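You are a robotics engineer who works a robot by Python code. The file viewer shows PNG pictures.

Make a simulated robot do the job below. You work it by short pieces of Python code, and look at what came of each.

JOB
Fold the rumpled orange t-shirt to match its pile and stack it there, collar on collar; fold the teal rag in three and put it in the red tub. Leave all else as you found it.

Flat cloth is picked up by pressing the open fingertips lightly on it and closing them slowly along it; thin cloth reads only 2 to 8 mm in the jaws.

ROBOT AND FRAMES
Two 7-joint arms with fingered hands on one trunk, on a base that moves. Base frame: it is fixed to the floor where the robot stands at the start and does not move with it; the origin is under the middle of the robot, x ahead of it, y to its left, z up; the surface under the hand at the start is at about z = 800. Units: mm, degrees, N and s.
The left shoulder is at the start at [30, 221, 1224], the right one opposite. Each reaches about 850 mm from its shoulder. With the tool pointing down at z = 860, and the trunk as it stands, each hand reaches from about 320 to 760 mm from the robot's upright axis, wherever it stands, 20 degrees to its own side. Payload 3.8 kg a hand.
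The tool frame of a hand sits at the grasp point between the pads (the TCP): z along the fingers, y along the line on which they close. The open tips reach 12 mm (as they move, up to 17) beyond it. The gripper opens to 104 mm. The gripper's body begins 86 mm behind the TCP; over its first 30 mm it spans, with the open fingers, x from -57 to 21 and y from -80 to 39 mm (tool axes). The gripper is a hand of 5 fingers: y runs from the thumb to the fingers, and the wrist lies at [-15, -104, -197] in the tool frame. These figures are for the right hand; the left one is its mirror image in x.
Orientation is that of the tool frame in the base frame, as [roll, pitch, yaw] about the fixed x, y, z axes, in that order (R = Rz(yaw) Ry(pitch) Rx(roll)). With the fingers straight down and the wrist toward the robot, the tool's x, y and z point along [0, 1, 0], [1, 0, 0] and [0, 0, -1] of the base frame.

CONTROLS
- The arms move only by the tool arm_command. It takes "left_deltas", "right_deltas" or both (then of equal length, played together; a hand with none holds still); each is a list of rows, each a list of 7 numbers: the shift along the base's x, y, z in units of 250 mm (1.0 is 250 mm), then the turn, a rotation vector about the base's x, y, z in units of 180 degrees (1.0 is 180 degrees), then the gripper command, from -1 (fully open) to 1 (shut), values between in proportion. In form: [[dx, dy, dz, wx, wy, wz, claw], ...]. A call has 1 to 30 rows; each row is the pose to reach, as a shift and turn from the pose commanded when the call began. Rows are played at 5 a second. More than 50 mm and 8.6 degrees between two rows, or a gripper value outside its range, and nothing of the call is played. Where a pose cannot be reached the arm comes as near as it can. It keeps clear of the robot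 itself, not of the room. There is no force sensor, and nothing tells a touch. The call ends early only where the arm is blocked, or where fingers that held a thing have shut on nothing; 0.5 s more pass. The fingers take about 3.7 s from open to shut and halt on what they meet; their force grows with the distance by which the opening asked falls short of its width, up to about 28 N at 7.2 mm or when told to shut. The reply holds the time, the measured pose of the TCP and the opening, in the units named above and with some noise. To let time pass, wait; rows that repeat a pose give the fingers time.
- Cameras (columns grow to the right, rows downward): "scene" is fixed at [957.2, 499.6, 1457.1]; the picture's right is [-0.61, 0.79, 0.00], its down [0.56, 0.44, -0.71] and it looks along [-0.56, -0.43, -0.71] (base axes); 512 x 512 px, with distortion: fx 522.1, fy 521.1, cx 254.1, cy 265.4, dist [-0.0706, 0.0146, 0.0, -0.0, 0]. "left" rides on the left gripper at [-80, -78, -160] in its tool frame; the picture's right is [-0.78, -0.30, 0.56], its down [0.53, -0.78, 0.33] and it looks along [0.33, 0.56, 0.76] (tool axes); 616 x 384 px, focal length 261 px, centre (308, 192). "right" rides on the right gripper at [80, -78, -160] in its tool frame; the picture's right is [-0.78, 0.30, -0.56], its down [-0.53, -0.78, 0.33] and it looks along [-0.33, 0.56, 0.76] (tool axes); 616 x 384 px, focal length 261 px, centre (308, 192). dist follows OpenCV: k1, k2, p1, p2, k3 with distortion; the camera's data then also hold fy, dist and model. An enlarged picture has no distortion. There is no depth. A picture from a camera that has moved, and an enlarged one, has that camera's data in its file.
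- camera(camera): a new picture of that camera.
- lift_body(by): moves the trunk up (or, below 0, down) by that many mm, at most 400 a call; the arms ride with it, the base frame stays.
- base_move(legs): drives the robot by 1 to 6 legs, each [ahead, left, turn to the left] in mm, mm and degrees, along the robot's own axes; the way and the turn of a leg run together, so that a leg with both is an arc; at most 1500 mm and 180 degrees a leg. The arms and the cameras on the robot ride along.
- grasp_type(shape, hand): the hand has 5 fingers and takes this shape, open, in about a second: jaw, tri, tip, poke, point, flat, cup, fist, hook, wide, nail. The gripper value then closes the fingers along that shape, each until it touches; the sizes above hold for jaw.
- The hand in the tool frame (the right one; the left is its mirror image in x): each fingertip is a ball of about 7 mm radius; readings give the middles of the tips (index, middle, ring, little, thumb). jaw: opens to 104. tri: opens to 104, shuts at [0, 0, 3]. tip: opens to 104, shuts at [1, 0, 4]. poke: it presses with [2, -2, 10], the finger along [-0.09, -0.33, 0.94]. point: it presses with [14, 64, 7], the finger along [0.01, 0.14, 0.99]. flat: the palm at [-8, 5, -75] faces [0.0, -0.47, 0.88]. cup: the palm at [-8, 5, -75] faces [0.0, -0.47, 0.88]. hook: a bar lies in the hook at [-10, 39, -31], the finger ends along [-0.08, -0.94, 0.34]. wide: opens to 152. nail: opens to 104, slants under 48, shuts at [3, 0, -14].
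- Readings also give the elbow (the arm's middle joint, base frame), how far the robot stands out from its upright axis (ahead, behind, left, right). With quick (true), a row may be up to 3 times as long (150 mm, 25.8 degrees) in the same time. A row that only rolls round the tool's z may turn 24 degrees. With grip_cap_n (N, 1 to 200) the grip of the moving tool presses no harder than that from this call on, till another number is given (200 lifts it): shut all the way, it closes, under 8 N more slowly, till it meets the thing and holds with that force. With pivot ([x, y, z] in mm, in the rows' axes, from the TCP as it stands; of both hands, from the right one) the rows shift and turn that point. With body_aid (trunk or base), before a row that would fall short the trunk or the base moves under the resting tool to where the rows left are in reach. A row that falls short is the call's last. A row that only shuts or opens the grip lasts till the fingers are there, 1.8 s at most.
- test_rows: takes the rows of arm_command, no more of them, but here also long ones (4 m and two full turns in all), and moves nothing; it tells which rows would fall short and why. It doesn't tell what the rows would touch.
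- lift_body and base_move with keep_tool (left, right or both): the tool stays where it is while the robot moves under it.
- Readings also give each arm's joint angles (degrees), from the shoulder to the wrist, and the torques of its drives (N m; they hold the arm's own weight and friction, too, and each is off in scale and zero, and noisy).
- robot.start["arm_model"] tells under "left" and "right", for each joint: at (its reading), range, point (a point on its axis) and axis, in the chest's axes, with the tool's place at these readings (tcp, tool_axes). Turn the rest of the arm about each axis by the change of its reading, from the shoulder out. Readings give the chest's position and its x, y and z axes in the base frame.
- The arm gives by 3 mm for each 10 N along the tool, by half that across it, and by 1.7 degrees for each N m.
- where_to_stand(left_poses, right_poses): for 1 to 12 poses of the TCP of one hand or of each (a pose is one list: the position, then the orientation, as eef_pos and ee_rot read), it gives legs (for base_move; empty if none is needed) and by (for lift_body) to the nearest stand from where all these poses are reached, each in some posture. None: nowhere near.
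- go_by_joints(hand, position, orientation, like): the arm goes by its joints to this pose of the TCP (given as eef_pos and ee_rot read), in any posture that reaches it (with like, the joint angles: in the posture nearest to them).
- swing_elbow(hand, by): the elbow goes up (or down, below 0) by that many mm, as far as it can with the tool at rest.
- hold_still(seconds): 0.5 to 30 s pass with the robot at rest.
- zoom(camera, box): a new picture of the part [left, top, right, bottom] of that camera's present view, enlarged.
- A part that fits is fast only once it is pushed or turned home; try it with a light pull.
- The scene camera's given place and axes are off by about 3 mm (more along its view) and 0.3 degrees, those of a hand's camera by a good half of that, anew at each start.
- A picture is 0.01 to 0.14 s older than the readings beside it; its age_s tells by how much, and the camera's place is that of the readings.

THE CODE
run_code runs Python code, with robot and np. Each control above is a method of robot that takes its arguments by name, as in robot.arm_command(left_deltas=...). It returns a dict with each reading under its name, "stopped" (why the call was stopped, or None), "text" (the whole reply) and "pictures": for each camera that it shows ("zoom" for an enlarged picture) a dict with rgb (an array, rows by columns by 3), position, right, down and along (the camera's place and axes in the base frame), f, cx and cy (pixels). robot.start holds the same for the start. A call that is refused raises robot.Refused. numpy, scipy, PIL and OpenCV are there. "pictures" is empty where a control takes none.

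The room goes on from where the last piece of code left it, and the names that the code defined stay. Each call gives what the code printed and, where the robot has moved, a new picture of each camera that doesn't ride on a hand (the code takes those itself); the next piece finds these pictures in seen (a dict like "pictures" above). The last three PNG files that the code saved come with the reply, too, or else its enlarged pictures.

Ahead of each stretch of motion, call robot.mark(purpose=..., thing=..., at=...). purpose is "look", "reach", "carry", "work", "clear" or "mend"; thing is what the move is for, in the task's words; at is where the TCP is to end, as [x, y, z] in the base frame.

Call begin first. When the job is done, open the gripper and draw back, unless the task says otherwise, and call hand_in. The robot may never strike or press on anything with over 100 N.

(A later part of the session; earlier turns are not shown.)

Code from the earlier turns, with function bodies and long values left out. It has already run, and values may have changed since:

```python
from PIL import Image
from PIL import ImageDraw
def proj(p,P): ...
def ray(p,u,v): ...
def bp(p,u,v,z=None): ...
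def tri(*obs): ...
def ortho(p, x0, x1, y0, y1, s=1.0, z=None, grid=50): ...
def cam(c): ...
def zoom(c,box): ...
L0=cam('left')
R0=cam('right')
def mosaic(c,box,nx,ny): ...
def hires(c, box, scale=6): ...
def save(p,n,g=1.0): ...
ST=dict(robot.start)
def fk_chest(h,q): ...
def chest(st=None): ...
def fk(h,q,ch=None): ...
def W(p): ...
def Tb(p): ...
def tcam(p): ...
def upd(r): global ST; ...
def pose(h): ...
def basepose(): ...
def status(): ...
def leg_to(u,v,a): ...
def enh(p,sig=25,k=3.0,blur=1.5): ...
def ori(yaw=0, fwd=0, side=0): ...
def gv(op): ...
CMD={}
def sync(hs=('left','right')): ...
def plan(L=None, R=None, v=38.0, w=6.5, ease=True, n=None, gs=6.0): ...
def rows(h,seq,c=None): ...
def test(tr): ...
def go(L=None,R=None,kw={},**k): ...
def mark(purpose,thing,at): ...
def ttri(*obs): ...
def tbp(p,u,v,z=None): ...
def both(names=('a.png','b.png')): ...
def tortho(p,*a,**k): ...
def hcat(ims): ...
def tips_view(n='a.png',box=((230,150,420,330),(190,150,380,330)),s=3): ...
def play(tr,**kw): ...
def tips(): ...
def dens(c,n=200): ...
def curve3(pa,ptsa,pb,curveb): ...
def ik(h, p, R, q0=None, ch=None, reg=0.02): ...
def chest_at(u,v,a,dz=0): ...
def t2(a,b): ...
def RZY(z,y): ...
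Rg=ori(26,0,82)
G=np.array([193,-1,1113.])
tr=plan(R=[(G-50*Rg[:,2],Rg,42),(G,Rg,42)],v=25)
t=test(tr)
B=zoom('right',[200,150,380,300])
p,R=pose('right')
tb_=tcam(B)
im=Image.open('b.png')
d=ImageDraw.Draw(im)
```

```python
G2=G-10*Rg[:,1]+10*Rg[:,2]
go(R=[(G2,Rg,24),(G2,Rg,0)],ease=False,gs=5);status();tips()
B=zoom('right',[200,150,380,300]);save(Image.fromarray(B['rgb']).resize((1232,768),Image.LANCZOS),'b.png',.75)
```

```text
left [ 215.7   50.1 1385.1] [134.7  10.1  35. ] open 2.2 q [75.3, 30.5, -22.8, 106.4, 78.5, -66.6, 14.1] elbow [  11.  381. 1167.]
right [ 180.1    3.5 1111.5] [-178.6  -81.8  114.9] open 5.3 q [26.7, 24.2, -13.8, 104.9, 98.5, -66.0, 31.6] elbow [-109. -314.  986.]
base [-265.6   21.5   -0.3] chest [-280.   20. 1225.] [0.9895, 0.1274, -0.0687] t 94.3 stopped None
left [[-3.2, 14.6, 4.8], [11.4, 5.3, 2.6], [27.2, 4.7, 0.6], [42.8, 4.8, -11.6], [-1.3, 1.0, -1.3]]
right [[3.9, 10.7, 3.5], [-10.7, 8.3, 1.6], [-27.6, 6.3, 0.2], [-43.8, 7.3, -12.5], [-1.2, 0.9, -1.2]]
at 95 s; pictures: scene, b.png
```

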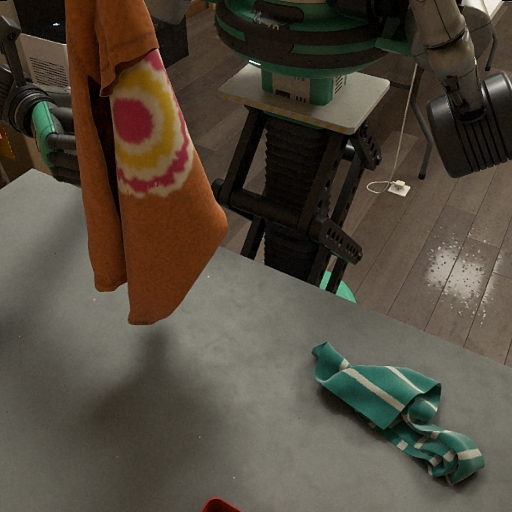

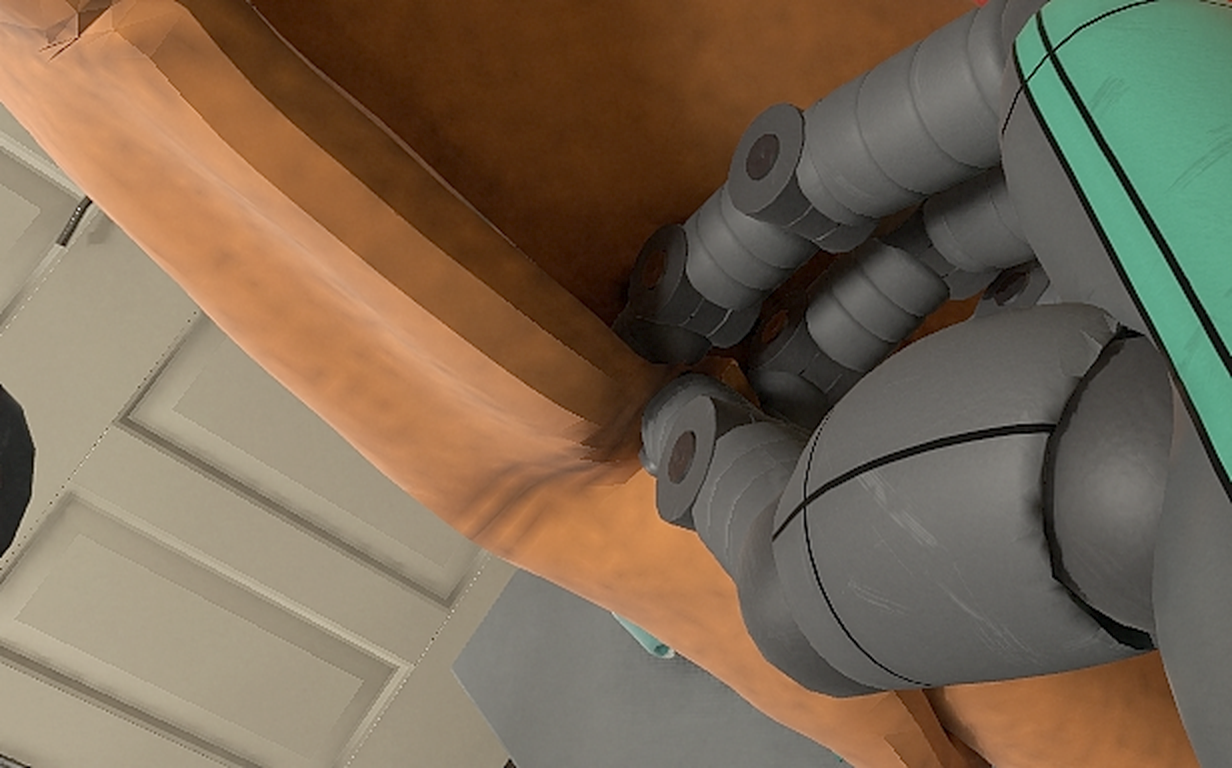

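```python
Lp=[np.array(x,float) for x in [(230,70,1380),(270,110,1360),(320,145,1335),(370,168,1315)]]
rel=[np.array(x,float) for x in [(-8,-140,-235),(28,-228,-150),(48,-263,-65),(58,-272,0)]]
Lo=[ori(-42,45,-10),ori(-25,47,-12),ori(-8,49,-14),ori(5,50,-15)]
Ro=[ori(24,10,70),ori(22,25,50),ori(20,40,30),ori(19,50,15)]
tr=plan(L=[(a,b,0) for a,b in zip(Lp,Lo)],R=[(a+r,b,0) for a,r,b in zip(Lp,rel,Ro)],v=30,w=5.5)
print([round(np.linalg.norm(a[0]-b[0])) for a,b in zip(tr['left'],tr['right'])])
t=test(tr);print(t)
if t.startswith('every'):
    mark('work','orange t-shirt',Lp[-1])
    play(tr);status();tips()
    L4,R4=both()
```

```text
[278, 275, 274, 274, 273, 273, 275, 275, 274, 272, 271, 272, 273, 276, 277, 277, 278, 278]
every row is in reach
left [ 370.7  168.3 1314.8] [129.9  14.8  95.1] open 2.2 q [69.8, 30.9, -37.4, 106.6, 6.6, -73.9, 59.1] elbow [   5.  376. 1140.]
right [ 428.4 -104.5 1314.7] [130.2 -15.1 108.8] open 2.5 q [69.9, 27.1, -28.8, 87.6, 36.7, -49.2, 29.6] elbow [  14. -321. 1140.]
base [-265.6   21.5   -0.3] chest [-281.   20. 1227.] [0.9895, 0.1274, -0.0675] t 100.3 stopped None
left [[-3.6, 13.1, 5.1], [10.7, 4.3, 1.8], [27.2, 4.7, 0.6], [42.8, 4.8, -11.6], [-2.0, 0.9, -0.7]]
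right [[10.2, 11.3, 3.9], [-10.5, 7.8, 2.9], [-27.4, 4.0, -0.3], [-42.3, 4.8, -12.1], [0.8, 3.7, -2.8]]
at 102 s; pictures: scene, a.png, b.png
```

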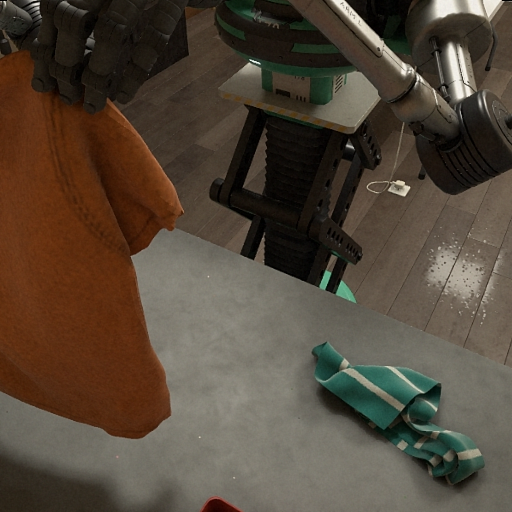

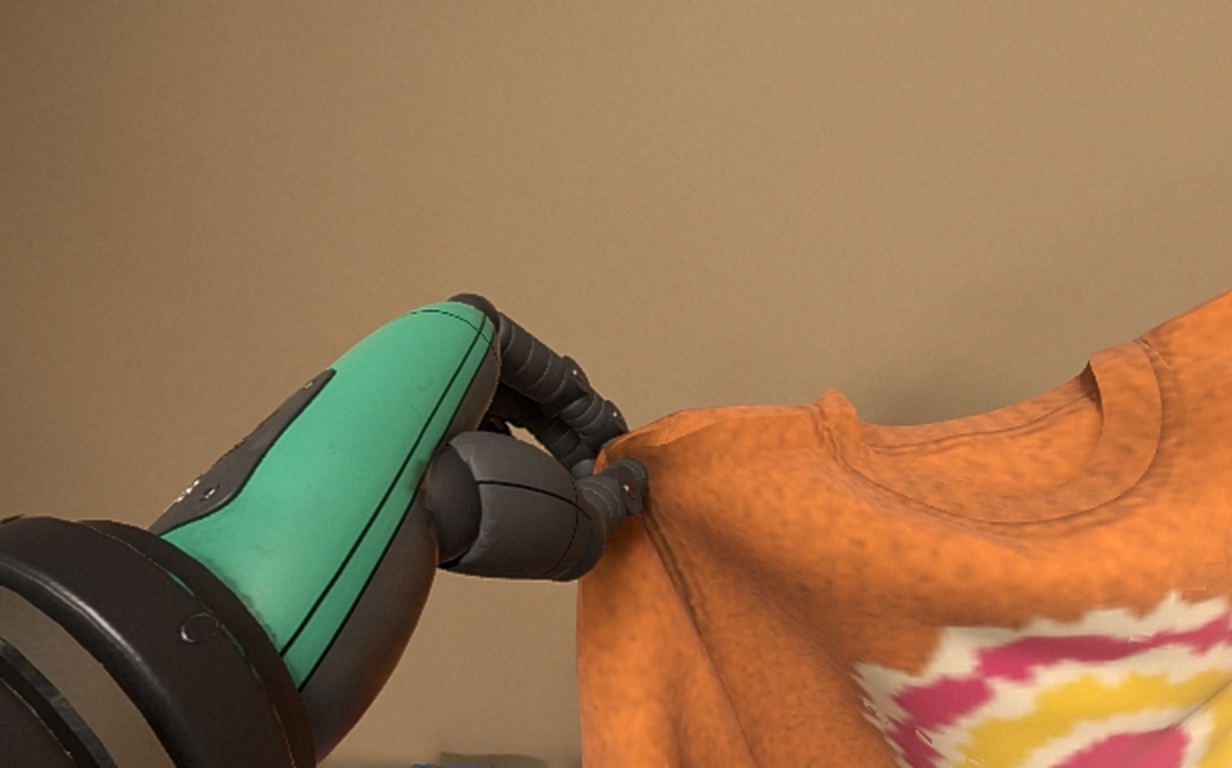

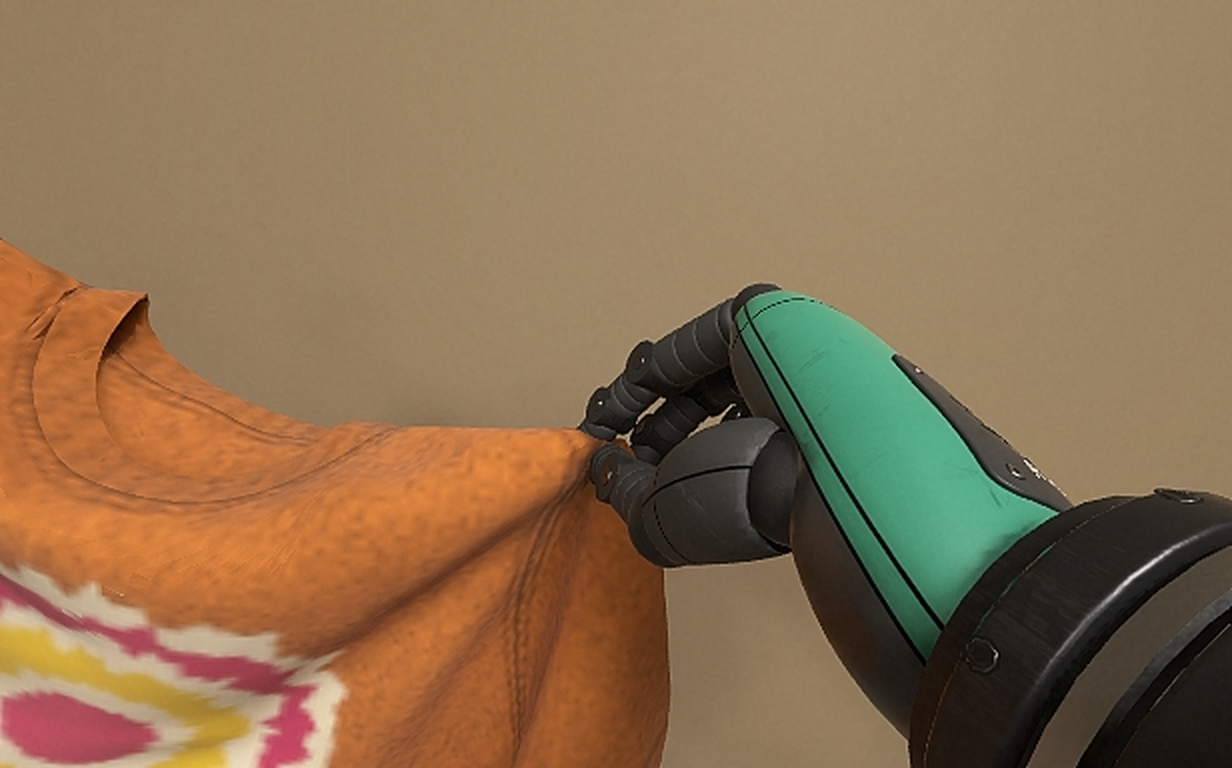

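```python
S=tcam(cam('scene'))
for q in [(140,437),(170,415),(60,420),(182,212)]:
    d=ray(S,*q); n=np.array([0.978,0.208,0]); s=(np.array([400,32,0])-S['position'])@n/(d@n); print(q,(S['position']+s*d).round())
ax=np.array([np.cos(np.radians(12)),np.sin(np.radians(12)),0]);lat=np.array([-ax[1],ax[0],0]);c0=np.array([75,-35,800.])
def lay_wp(Lh):
    prof=[(Lh+55,Lh+25,52,-7,15),(Lh-15,Lh-35,50,-7,14),(Lh*.6+12,Lh*.6,44,-9,10),(150,135,36,-13,6),(55,50,28,-17,2),(0,32,24,-18,0)]
    Lw=[(c0+s*ax+141*lat+[0,0,h],ori(12+y,f,-sd),0) for s,h,f,y,sd in prof]
    Rw=[(c0+s*ax-141*lat+[0,0,h],ori(12-y,f,sd),0) for s,h,f,y,sd in prof]
    return Lw,Rw
Lw,Rw=lay_wp(420)
tr=plan(L=Lw,R=Rw,v=30);print(len(tr['left']),test(tr))
```

```text
(140, 437) [377. 140. 820.]
(170, 415) [366. 194. 911.]
(60, 420) [405.   9. 783.]
(182, 212) [ 355.  242. 1225.]
29 every row is in reach
at 104 s; pictures: scene
```

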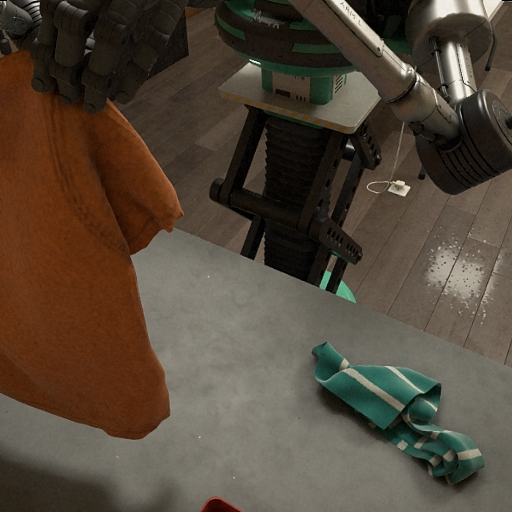

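```python
mark('work','orange t-shirt',Lw[-1][0])
play(tr);status();tips()
L5,R5=both()
S5=cam('scene');tortho(S5,-50,650,-350,400,1.3).save('c.png')
```

```text
left [ 45.2 102.4 831.9] [156.3   0.   83.9] open 2.2 q [3.1, 49.4, -65.6, 134.3, -41.9, -68.4, 80.3] elbow [-233.  445. 1013.]
right [ 104.3 -173.3  832.1] [ 1.561e+02 -1.000e-01  1.201e+02] open 2.5 q [-28.5, 58.1, -9.7, 127.0, 16.8, -16.0, 25.5] elbow [-300. -447. 1074.]
base [-265.6   21.5   -0.3] chest [-281.   20. 1226.] [0.9895, 0.1275, -0.0677] t 109.9 stopped None
left [[-3.5, 14.2, 4.6], [10.7, 4.3, 1.8], [27.2, 4.7, 0.6], [42.8, 4.8, -11.6], [-2.0, 0.9, -0.7]]
right [[10.2, 11.3, 3.9], [-10.5, 7.8, 2.9], [-27.4, 4.0, -0.3], [-42.3, 4.8, -12.1], [1.3, 5.6, -1.6]]
at 110 s; pictures: scene, a.png, b.png, c.png
```

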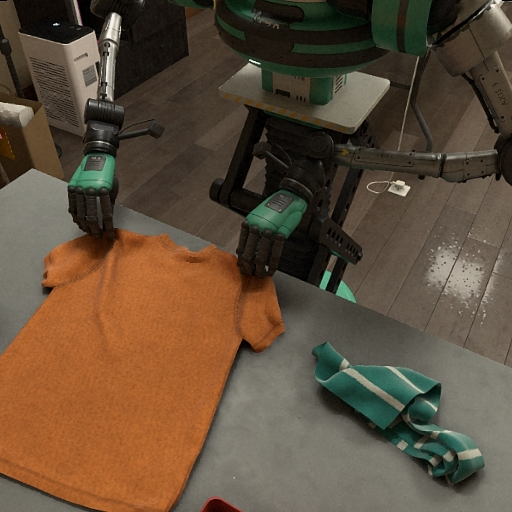

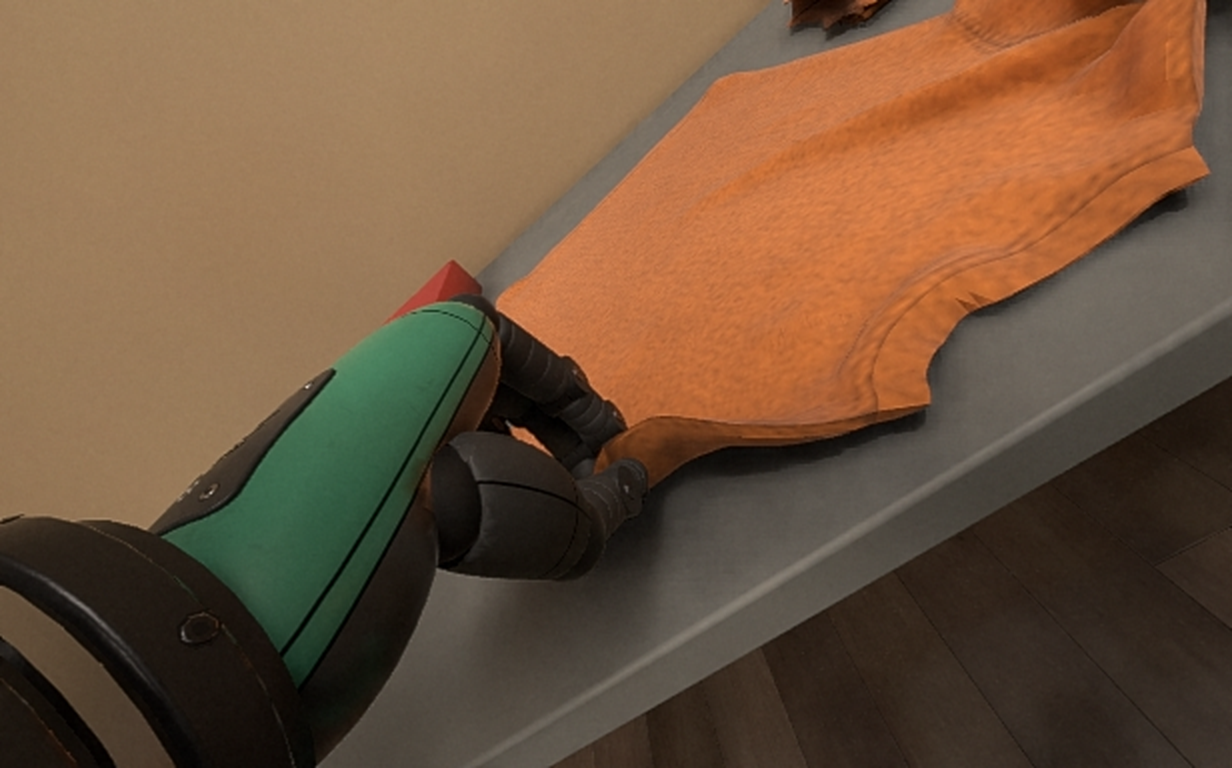

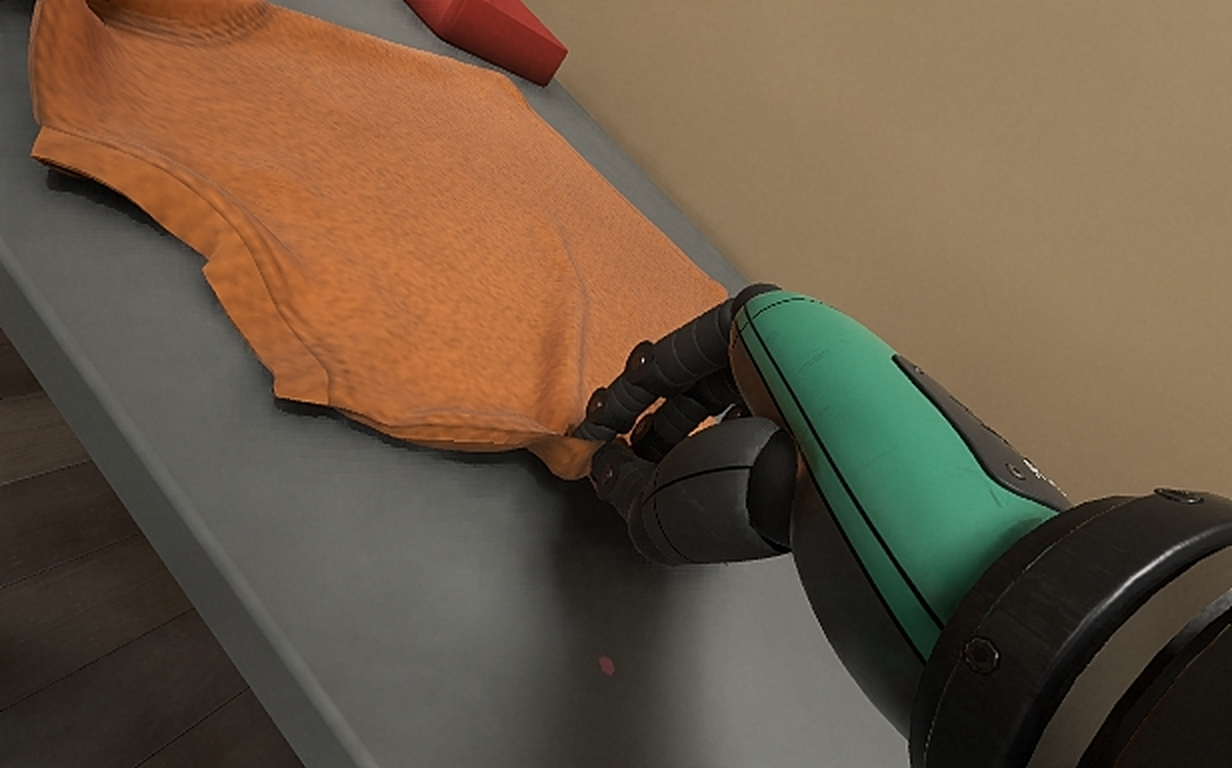

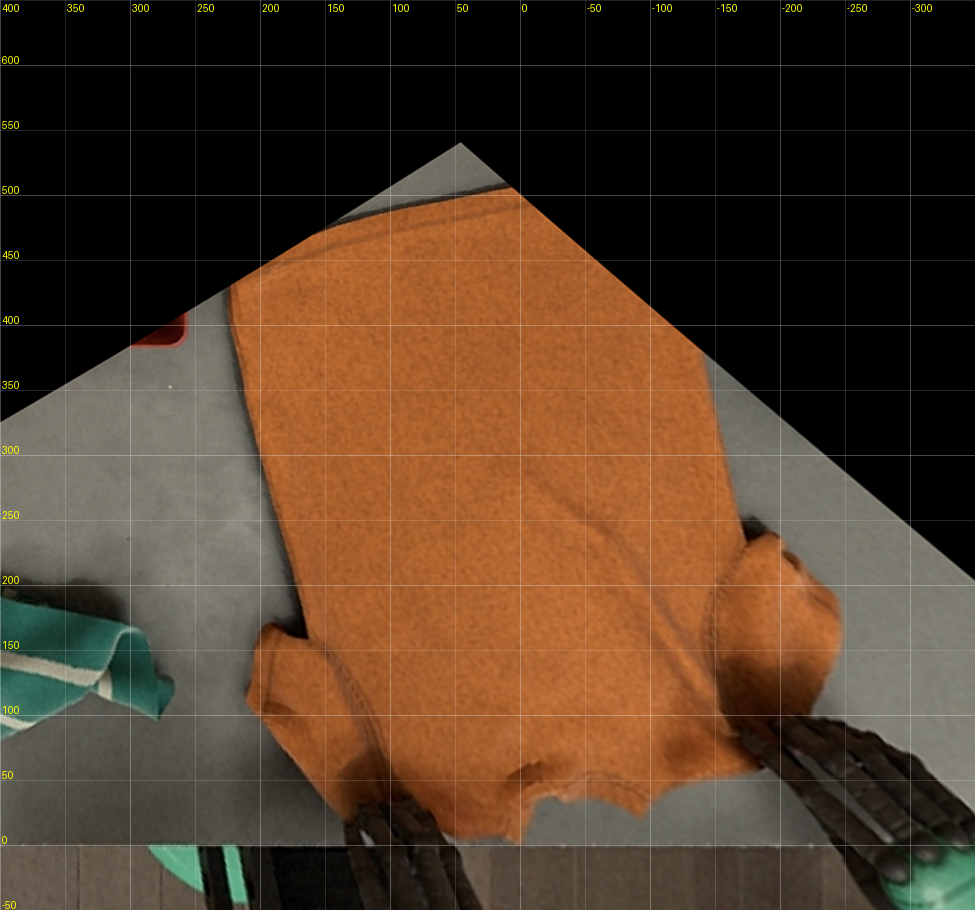

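```python
save(hires('scene',[30,200,170,320],6),'a.png',.75)
save(hires('scene',[180,230,300,370],6),'b.png',.75)
```

```text
at 110 s; pictures: a.png, b.png
```

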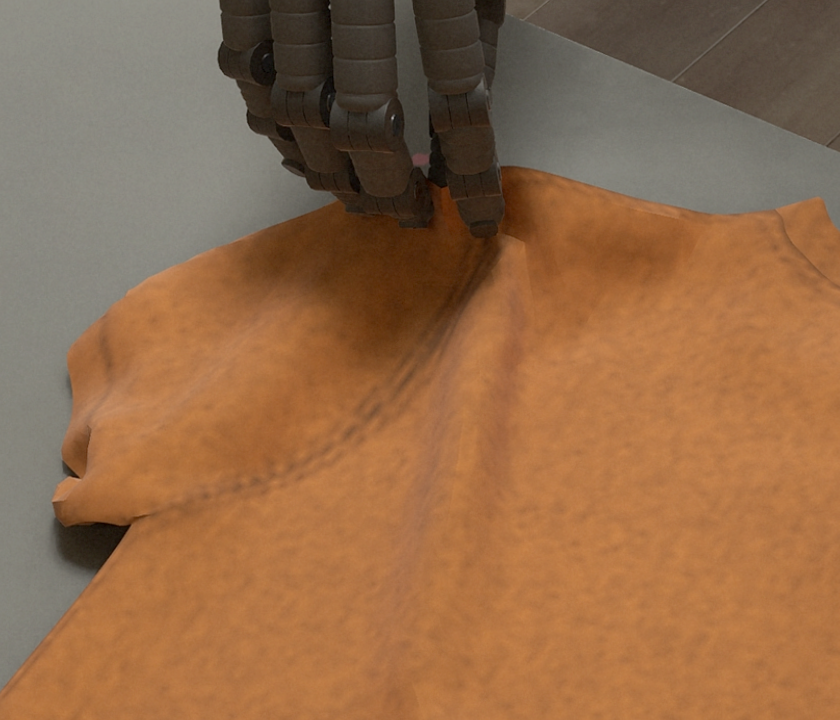

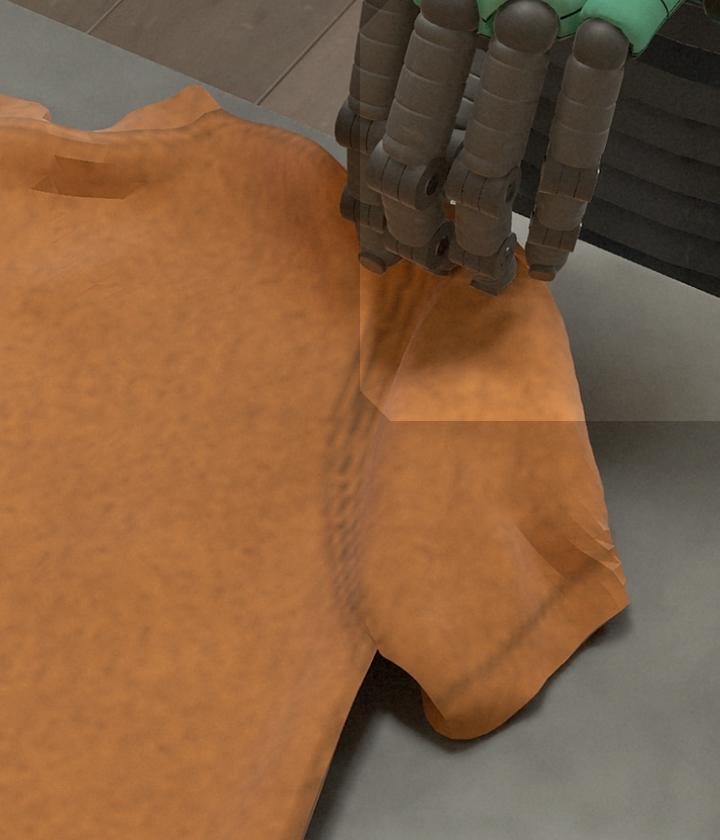

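```python
print('near-left leg foot',tbp(L0,845/2,610/2,0),'top',tbp(L0,700/2,605/2,700))
print('near-right leg',tbp(R0,750/2,638/2,0),tbp(R0,540/2,612/2,0))
pl,pr=CMD['left'][0],CMD['right'][0]
Lw=[(pl-22*ax+[0,0,-3],ori(-6,17),0),(None,None,52),(pl-22*ax+[0,15,75],ori(-15,8),52)]
Rw=[(pr-32*ax-6*lat+[0,0,-5],ori(30,17),0),(None,None,52),(pr-32*ax+[0,0,75],ori(40,8),52)]
tr=plan(L=Lw,R=Rw,v=18,gs=7);print(len(tr['left']),test(tr))
```

```text
near-left leg foot [ 31.  564.6   0. ] top [ 14.8 537.2 700. ]
near-right leg [  142.6 -1154.1     0. ] [  52.9 -475.3    0. ]
16 left hand would fall short: row 14, 15, 16 (row 14: joint 4 at its end (1 is at the shoulder); short by 20.0 mm and 2.0 degrees; the last pose is in reach with the trunk moved by 50.0 mm; with body_aid the robot looks for a place from which the rows are in reach)
at 110 s; pictures: scene
```

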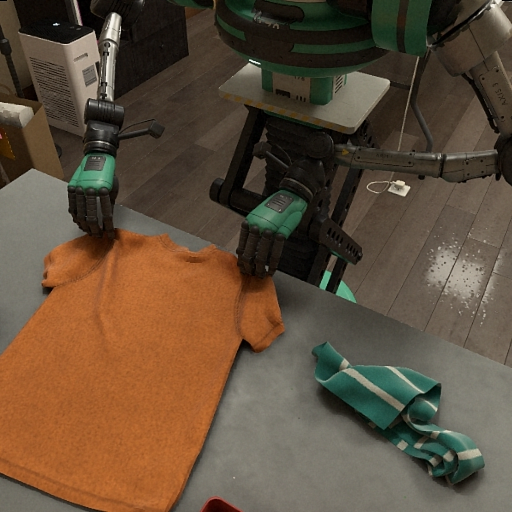

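```python
N0=np.array([13,-46,0.])-27*ax
def SP(s,t,z,N=None): return (N0 if N is None else N)+s*ax+t*lat+[0,0,z]
def chk(h,seq,st,q0=None,verbose=True):
    ch=chest_at(*st); q=np.array(ST[h+'_joint angles'] if q0 is None else q0,float); out=[]
    for p,R in seq:
        q,e,pts=ik(h,p,R,q,ch,reg=0.05); out.append(round(e,1))
        if verbose: print('  ',h,np.round(p),q.round(),round(e,1),'elbow',pts[3].round())
    return out
qL=[35,30,-30,90,60,-75,-40];qR=[35,30,-30,90,60,-75,-40]
def foldposes(side,tilt=0):
    if side>0:
        return {'left':[(SP(470,160,812),ori(-78,6,tilt)),(SP(470,100,880),ori(-78,-5,tilt)),(SP(470,45,830),ori(-78,-25,tilt))],
                'right':[(SP(135,200,812),ori(72,-3)),(SP(135,100,920),ori(85,10)),(SP(135,0,835),ori(95,30))]}
    return {'right':[(SP(470,-160,812),ori(102,6,-tilt)),(SP(470,-100,880),ori(102,-5,-tilt)),(SP(470,-45,830),ori(102,-25,-tilt))],
            'left':[(SP(135,-200,812),ori(-48,-3)),(SP(135,-100,920),ori(-61,10)),(SP(135,0,835),ori(-71,30))]}
for side,sts in [(1,[(-235,60,-10,-80),(-235,100,-20,-80),(-235,60,0,-80),(-235,0,10,-80)]),(-1,[(-235,-40,25,-80),(-235,-100,30,-80),(-235,-40,35,-80),(-235,0,10,-80)])]:
    for st in sts:
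        for tilt in [0,20]:
            fp=foldposes(side,tilt); print(side,st,tilt,{h:chk(h,s,st,qL,False) for h,s in fp.items()})
```

```text
1 (-235, 60, -10, -80) 0 {'left': [np.float64(0.2), np.float64(0.0), np.float64(16.6)], 'right': [np.float64(0.1), np.float64(0.0), np.float64(0.1)]}
1 (-235, 60, -10, -80) 20 {'left': [np.float64(0.1), np.float64(0.0), np.float64(0.1)], 'right': [np.float64(0.1), np.float64(0.0), np.float64(0.1)]}
1 (-235, 100, -20, -80) 0 {'left': [np.float64(0.1), np.float64(0.0), np.float64(0.4)], 'right': [np.float64(0.1), np.float64(0.0), np.float64(0.1)]}
1 (-235, 100, -20, -80) 20 {'left': [np.float64(0.0), np.float64(0.0), np.float64(0.1)], 'right': [np.float64(0.1), np.float64(0.0), np.float64(0.1)]}
1 (-235, 60, 0, -80) 0 {'left': [np.float64(3.8), np.float64(7.5), np.float64(42.5)], 'right': [np.float64(0.1), np.float64(0.1), np.float64(0.1)]}
1 (-235, 60, 0, -80) 20 {'left': [np.float64(0.1), np.float64(0.0), np.float64(0.3)], 'right': [np.float64(0.1), np.float64(0.1), np.float64(0.1)]}
1 (-235, 0, 10, -80) 0 {'left': [np.float64(33.6), np.float64(32.2), np.float64(59.6)], 'right': [np.float64(0.1), np.float64(0.1), np.float64(0.1)]}
1 (-235, 0, 10, -80) 20 {'left': [np.float64(0.4), np.float64(0.0), np.float64(13.5)], 'right': [np.float64(0.1), np.float64(0.1), np.float64(0.1)]}
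-1 (-235, -40, 25, -80) 0 {'right': [np.float64(20.3), np.float64(2.3), np.float64(9.1)], 'left': [np.float64(0.7), np.float64(0.0), np.float64(0.1)]}
-1 (-235, -40, 25, -80) 20 {'right': [np.float64(0.2), np.float64(0.0), np.float64(0.0)], 'left': [np.float64(0.7), np.float64(0.0), np.float64(0.1)]}
-1 (-235, -100, 30, -80) 0 {'right': [np.float64(11.1), np.float64(0.1), np.float64(12.0)], 'left': [np.float64(0.1), np.float64(0.0), np.float64(0.1)]}
-1 (-235, -100, 30, -80) 20 {'right': [np.float64(0.1), np.float64(0.0), np.float64(0.0)], 'left': [np.float64(0.1), np.float64(0.0), np.float64(0.1)]}
-1 (-235, -40, 35, -80) 0 {'right': [np.float64(1.3), np.float64(0.1), np.float64(0.0)], 'left': [np.float64(30.6), np.float64(0.0), np.float64(0.1)]}
-1 (-235, -40, 35, -80) 20 {'right': [np.float64(0.1), np.float64(0.0), np.float64(0.0)], 'left': [np.float64(30.6), np.float64(0.0), np.float64(0.1)]}
-1 (-235, 0, 10, -80) 0 {'right': [np.float64(55.0), np.float64(35.7), np.float64(38.9)], 'left': [np.float64(0.1), np.float64(0.0), np.float64(0.1)]}
-1 (-235, 0, 10, -80) 20 {'right': [np.float64(15.6), np.float64(0.1), np.float64(0.0)], 'left': [np.float64(0.1), np.float64(0.0), np.float64(0.1)]}
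at 110 s; pictures: none, as the robot has not moved
```

```python
Lw=[(pl-22*ax+[0,0,-3],ori(-6,17),0),(None,None,52),(pl-20*ax+[0,10,32],ori(-12,12),52),([110,170,915],ori(-40,6),44),([250,190,935],ori(-55,6),40)]
Rw=[(pr-32*ax-6*lat+[0,0,-5],ori(30,17),0),(None,None,52),(pr-32*ax+[0,0,32],ori(34,12),52),([95,-150,915],ori(50,5),46),([105,-60,935],ori(65,0),40)]
tr=plan(L=Lw,R=Rw,v=24,gs=7);t=test(tr);print(len(tr['left']),t)
if t.startswith('every'):
    mark('clear','orange t-shirt',Lw[-1][0])
    play(tr);status()
    S5=hires('scene',[0,190,330,512],3);tortho(S5,-50,600,-350,400,1.5,z=804).save('c.png')
    L5,R5=both()
```

```text
23 left hand would fall short: row 12, 13, 14, 15, 16 (row 12: joint 4 at its end (1 is at the shoulder); short by 18.0 mm and 5.0 degrees; another posture of the arm reaches the last pose; with body_aid the robot looks for a place from which the rows are in reach)
at 110 s; pictures: scene
```

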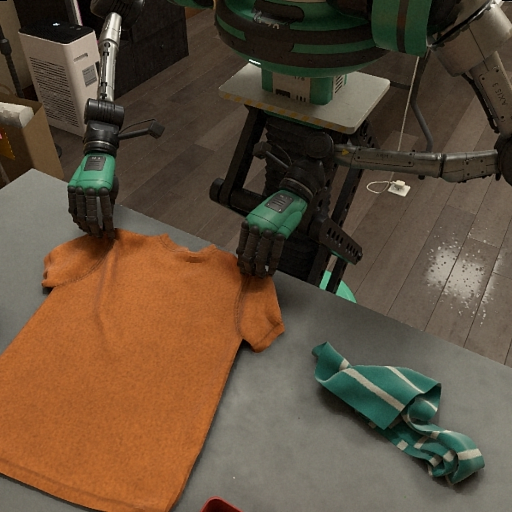

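```python
Lw=[(pl-18*ax+[0,0,-3],ori(-10,18),0),(None,None,52),(pl-10*ax+[0,6,24],ori(-22,18),52),([130,140,895],ori(-45,15),44),([260,185,935],ori(-58,8),40)]
Rw=[(pr-28*ax-6*lat+[0,0,-5],ori(30,17),0),(None,None,52),(pr-28*ax+[0,0,28],ori(34,12),52),([95,-150,910],ori(50,5),46),([105,-60,935],ori(65,0),40)]
tr=plan(L=Lw,R=Rw,v=24,gs=7);t=test(tr);print(len(tr['left']),t)
if t.startswith('every'):
    mark('clear','orange t-shirt',Lw[-1][0])
    play(tr);status()
    S5=hires('scene',[0,190,330,512],3);tortho(S5,-50,600,-350,400,1.5,z=804).save('c.png')
    L5,R5=both()
```

```text
23 every row is in reach
left [260.1 184.4 935.1] [1.718e+02 1.000e-01 3.200e+01] open 40.0 q [62.3, 56.7, -66.9, 95.4, 95.0, -46.9, -31.7] elbow [ -80.  471. 1138.]
right [104.8 -59.7 934.5] [-179.9   -0.2  155. ] open 41.2 q [30.2, 48.4, -38.4, 127.1, 63.6, -71.3, -10.0] elbow [-127. -407. 1048.]
base [-265.6   21.5   -0.3] chest [-281.   20. 1226.] [0.9895, 0.1275, -0.068] t 116.5 stopped None
at 117 s; pictures: scene, c.png, a.png, b.png
```

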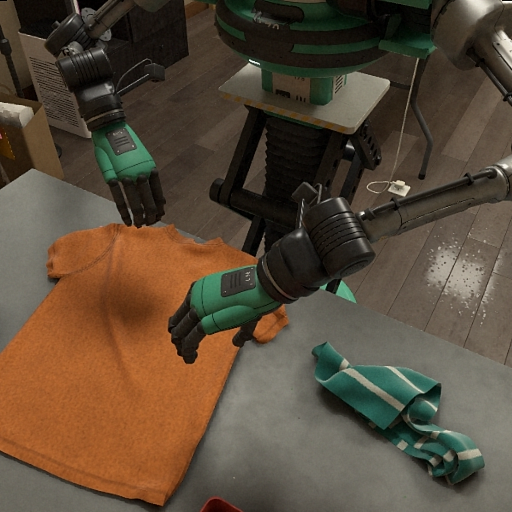

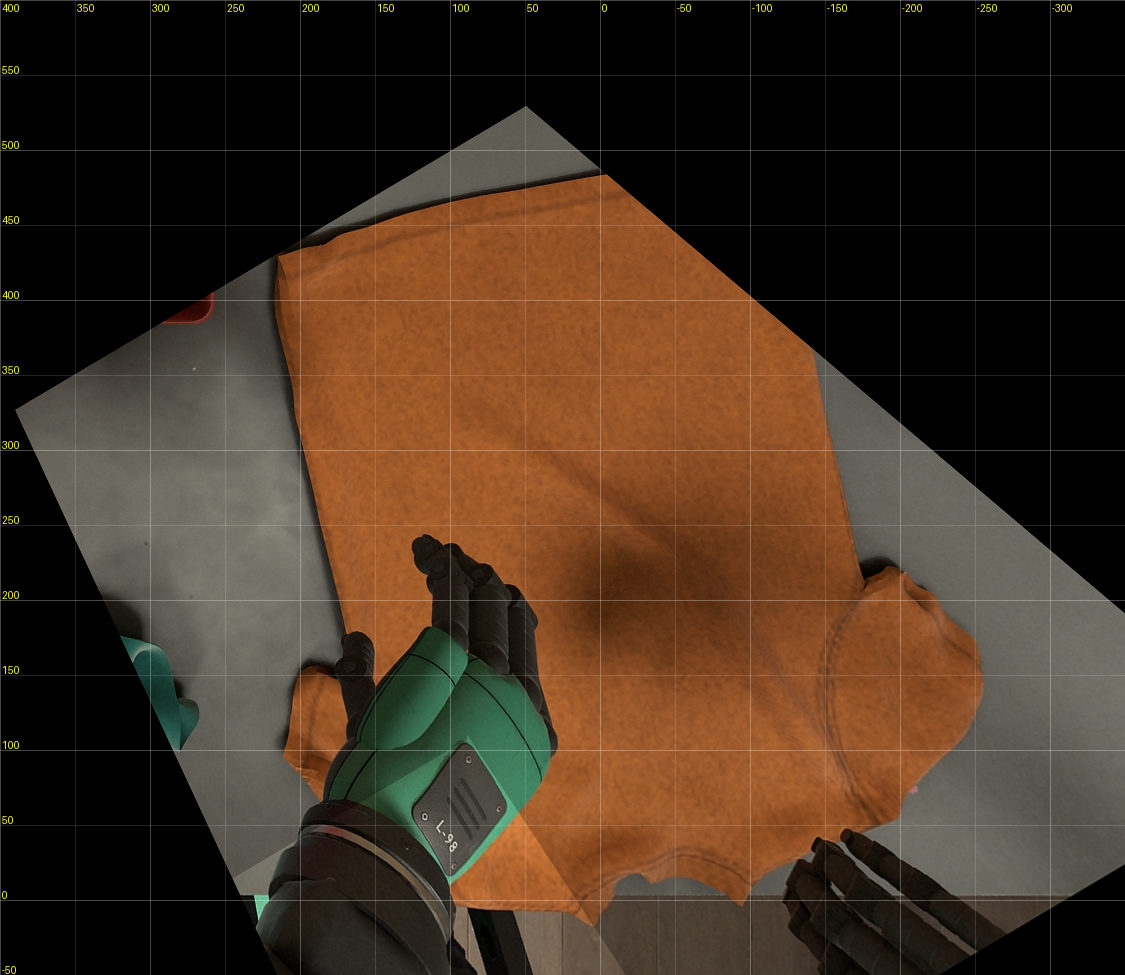

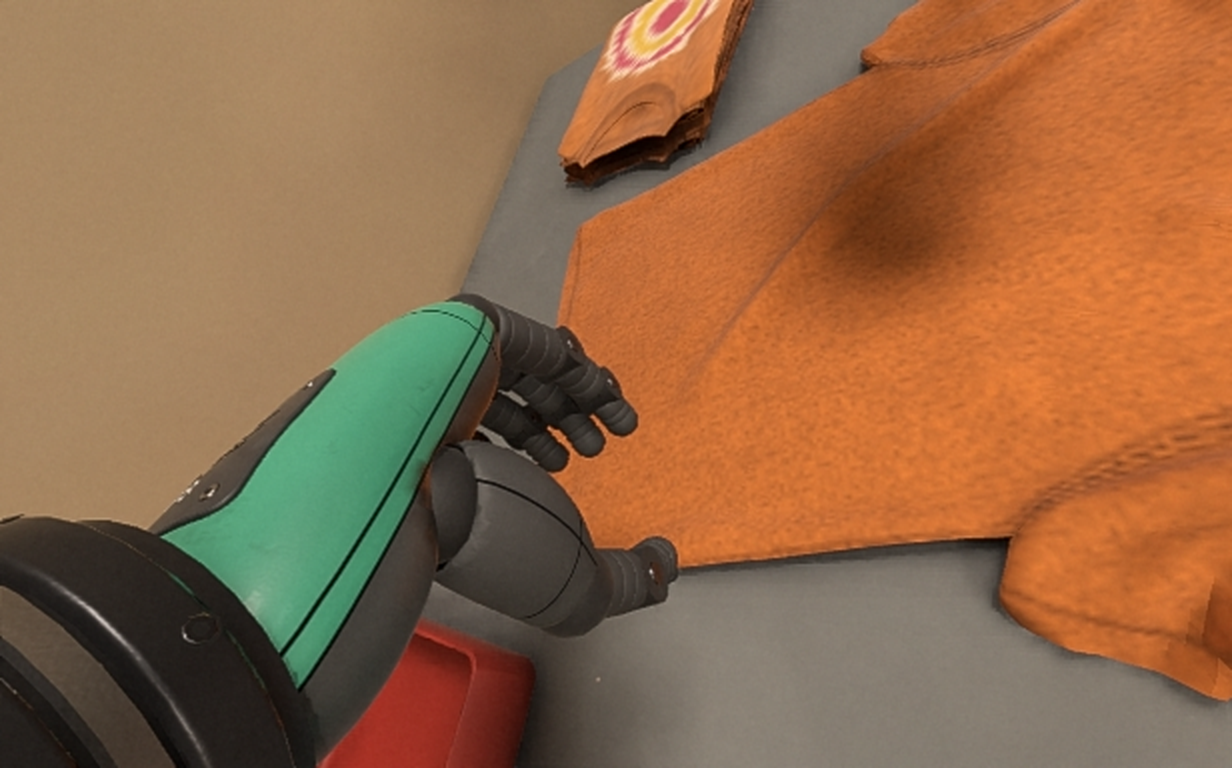

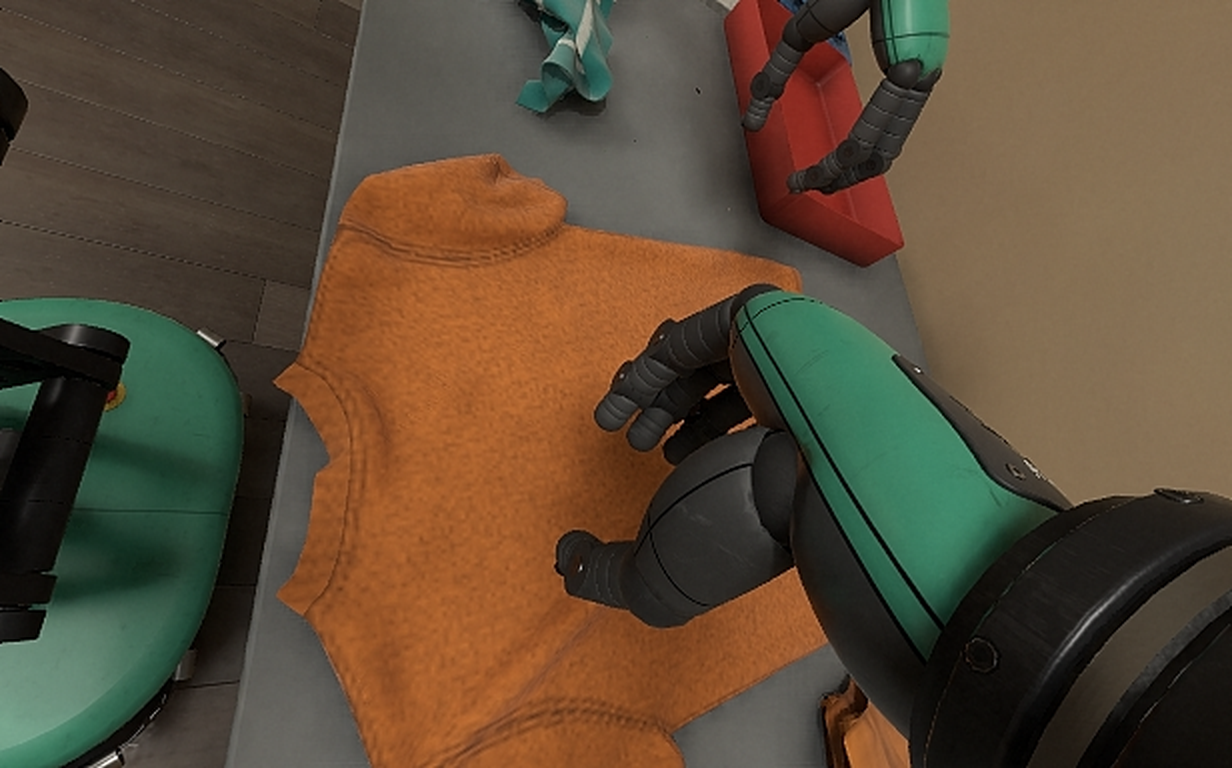

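```python
HL5=hires('left',[200,0,616,384],2.5);HR5=hires('right',[120,0,470,384],2.5)
tortho(HL5,-50,620,-480,350,1.4,z=804).save('a.png');tortho(HR5,-50,620,-300,450,1.4,z=804).save('b.png')
PL5=hires('left',[270,0,390,100],8);save(PL5,'c.png')
```

```text
at 117 s; pictures: a.png, b.png, c.png
```

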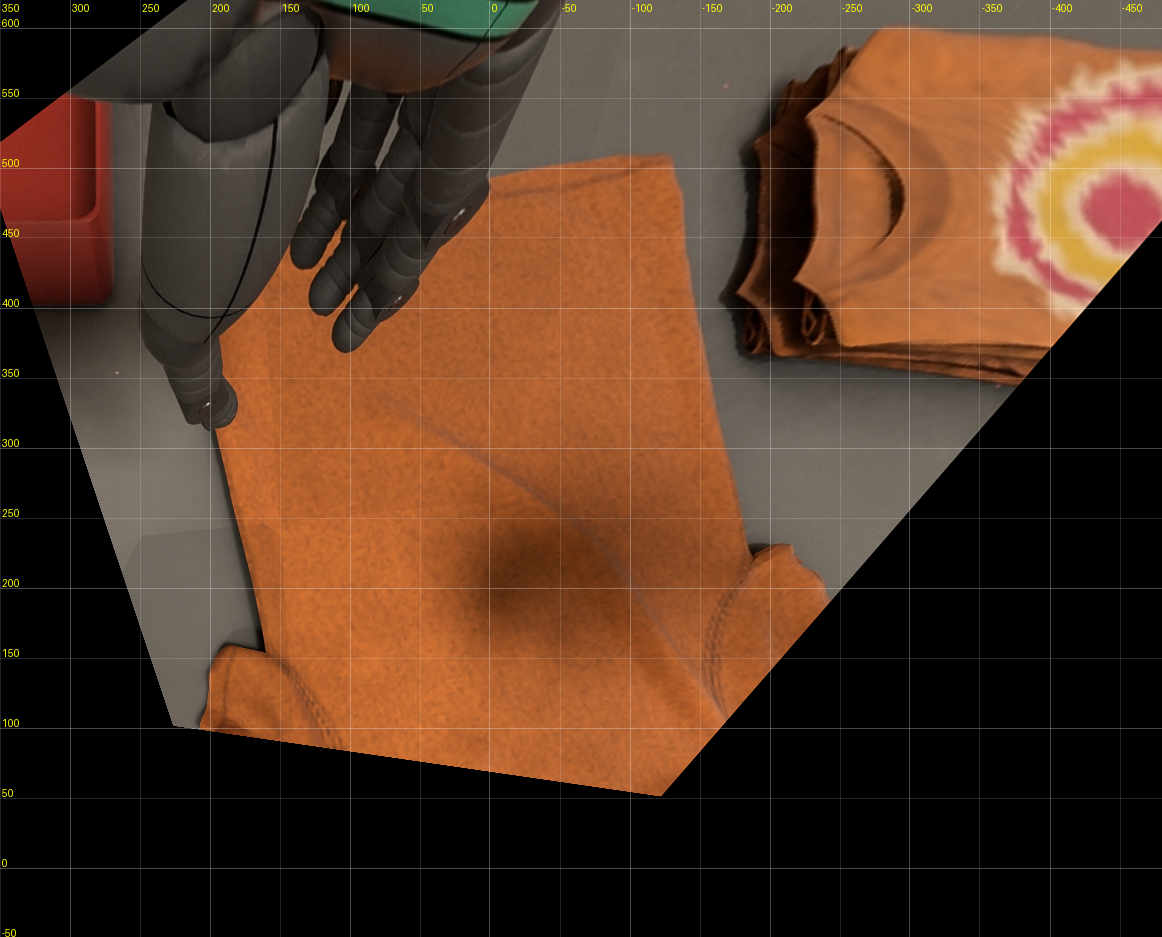

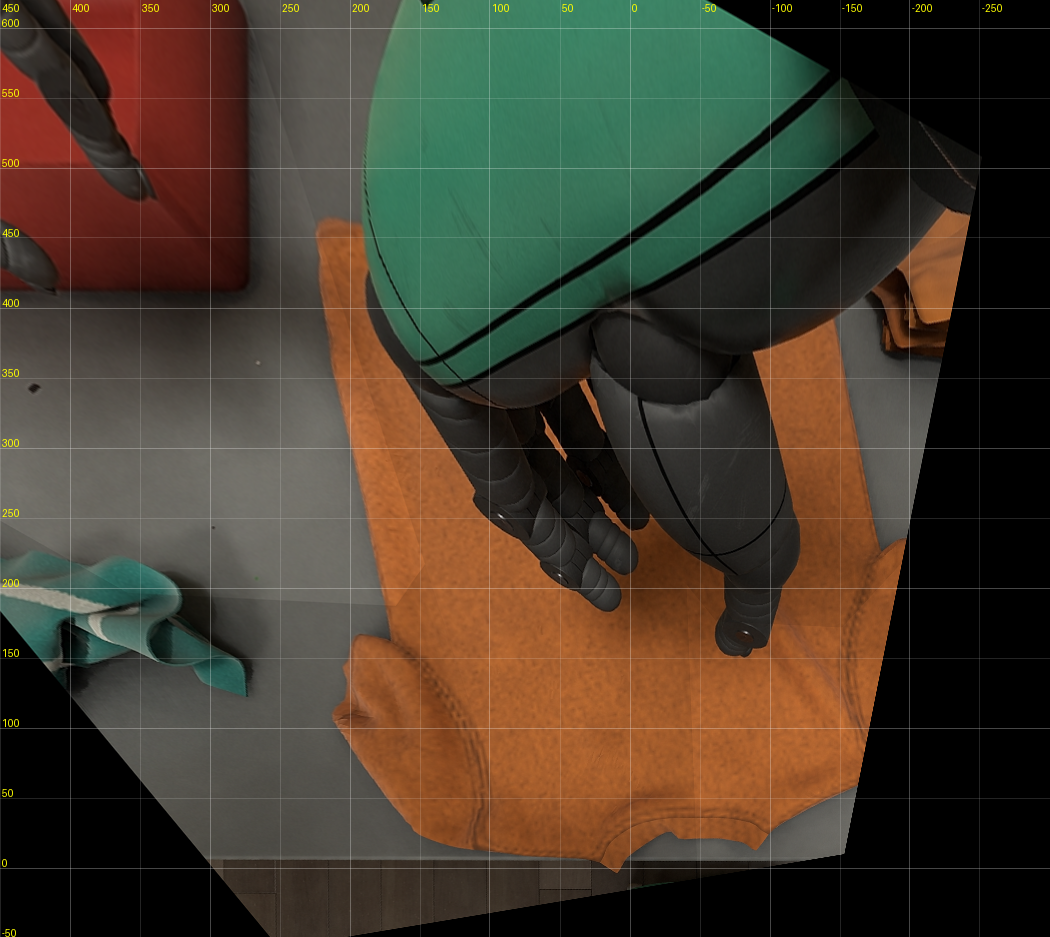

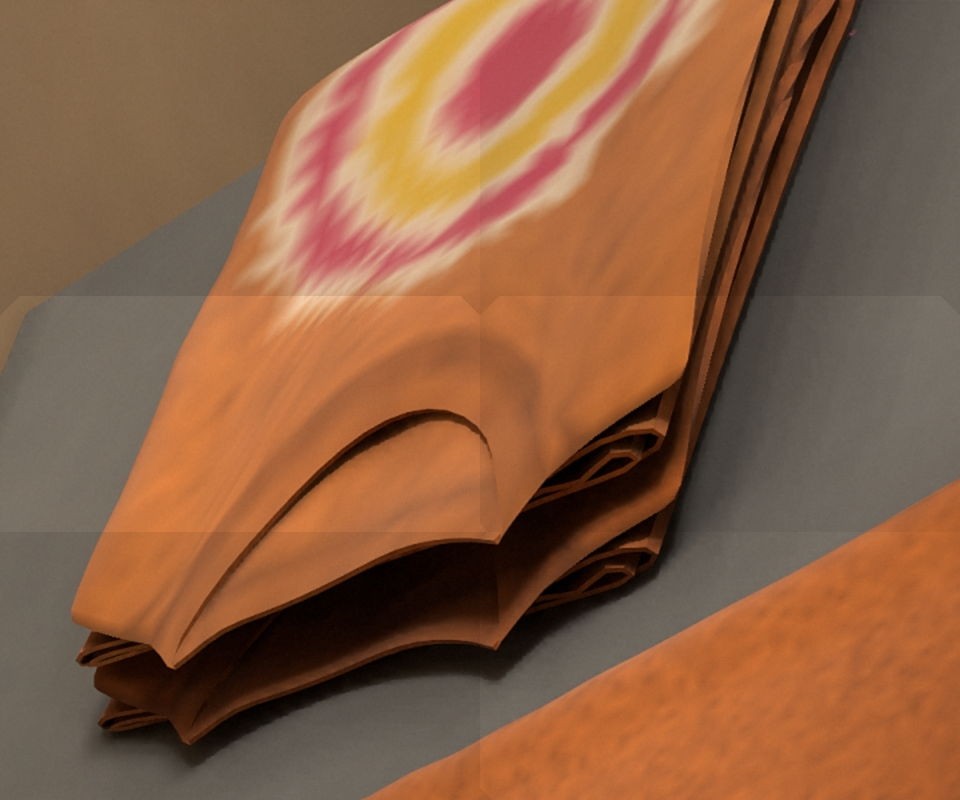

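```python
N0=np.array([1,-48,0.])
def toS(p): d=np.asarray(p,float)-N0; return np.array([d@ax,d@lat,d[2]])
mark('reach','orange t-shirt',SP(455,155,812))
r=upd(robot.base_move(legs=[leg_to(-238,85,-15)]));print(r['stopped'])
r=upd(robot.lift_body(by=-65));sync();status()
CMD['left'][2]=40;CMD['right'][2]=40
Lw=[(SP(450,150,865),ori(-76,6,6),36)];Rw=[(SP(158,200,870),ori(76,-3),38)]
tr=plan(L=Lw,R=Rw);print(test(tr))
full=plan(L=Lw+[(SP(455,155,812),ori(-76,6,6),36),(SP(455,105,850),ori(-76,-5,6),0),(SP(455,58,825),ori(-76,-25,6),0)],
          R=Rw+[(SP(162,210,812),ori(76,-3),38),(SP(160,100,895),ori(85,12),0),(SP(157,8,830),ori(92,30),0)]);print(test(full))
```

```text
None
left [311.4 108.2 870.7] [1.718e+02 1.000e-01 1.730e+01] open 40.3 q [45.0, 51.2, -39.5, 100.3, 82.1, -58.8, -29.7] elbow [  47.  460. 1012.]
right [ 99.2 -88.7 871.2] [180.   -0.4 140.2] open 40.6 q [32.5, 50.7, -38.0, 131.0, 63.6, -70.9, -7.6] elbow [-206. -376.  985.]
base [-244.9   86.7  -14.6] chest [-236.   82. 1160.] [0.983, -0.1279, -0.1316] t 119.7 stopped None
every row is in reach
every row is in reach
at 120 s; pictures: scene
```

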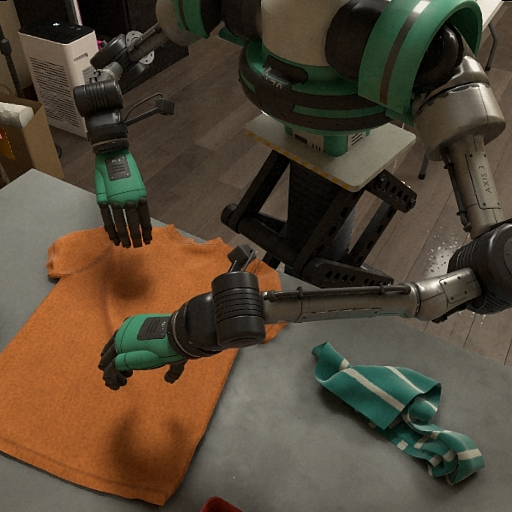

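```python
play(tr);status()
L6,R6=both()
A=hires('left',[220,120,480,384],3);B=hires('right',[150,120,420,384],3)
def overlay(p,h_pts,im=None):
    im=im or Image.fromarray(p['rgb'].copy());d=ImageDraw.Draw(im);t=tcam(p)
    for X in h_pts:
        q=proj(t,X);d.ellipse([q[0]-3,q[1]-3,q[0]+3,q[1]+3],fill=(0,255,0))
    return im
def sortho(p,s0,s1,t0,t1,sc=3,z=804,grid=10):
    q=tcam(p);M=np.stack([ax,lat,[0,0,1.]],1);q=dict(q);q['position']=(q['position']-N0)@M
    for k in['right','down','along']: q[k]=q[k]@M
    return ortho(q,s0,s1,t0,t1,sc,z,grid)
hcat([sortho(A,360,520,80,240,4),sortho(B,80,240,120,280,4)]).save('c.png')
```

```text
left [410.1 192.4 864.3] [173.9  -5.9  14. ] open 35.3 q [53.1, 46.8, -36.9, 75.1, 88.4, -66.1, -56.1] elbow [  73.  438. 1023.]
right [113.9 181.1 868.4] [-176.9    0.   166. ] open 38.9 q [52.1, 2.8, -65.5, 103.0, 51.8, -81.0, -10.0] elbow [ -42. -183.  955.]
base [-245.    86.7  -14.6] chest [-235.   82. 1160.] [0.9829, -0.1279, -0.1322] t 122.0 stopped None
at 122 s; pictures: scene, a.png, b.png, c.png
```

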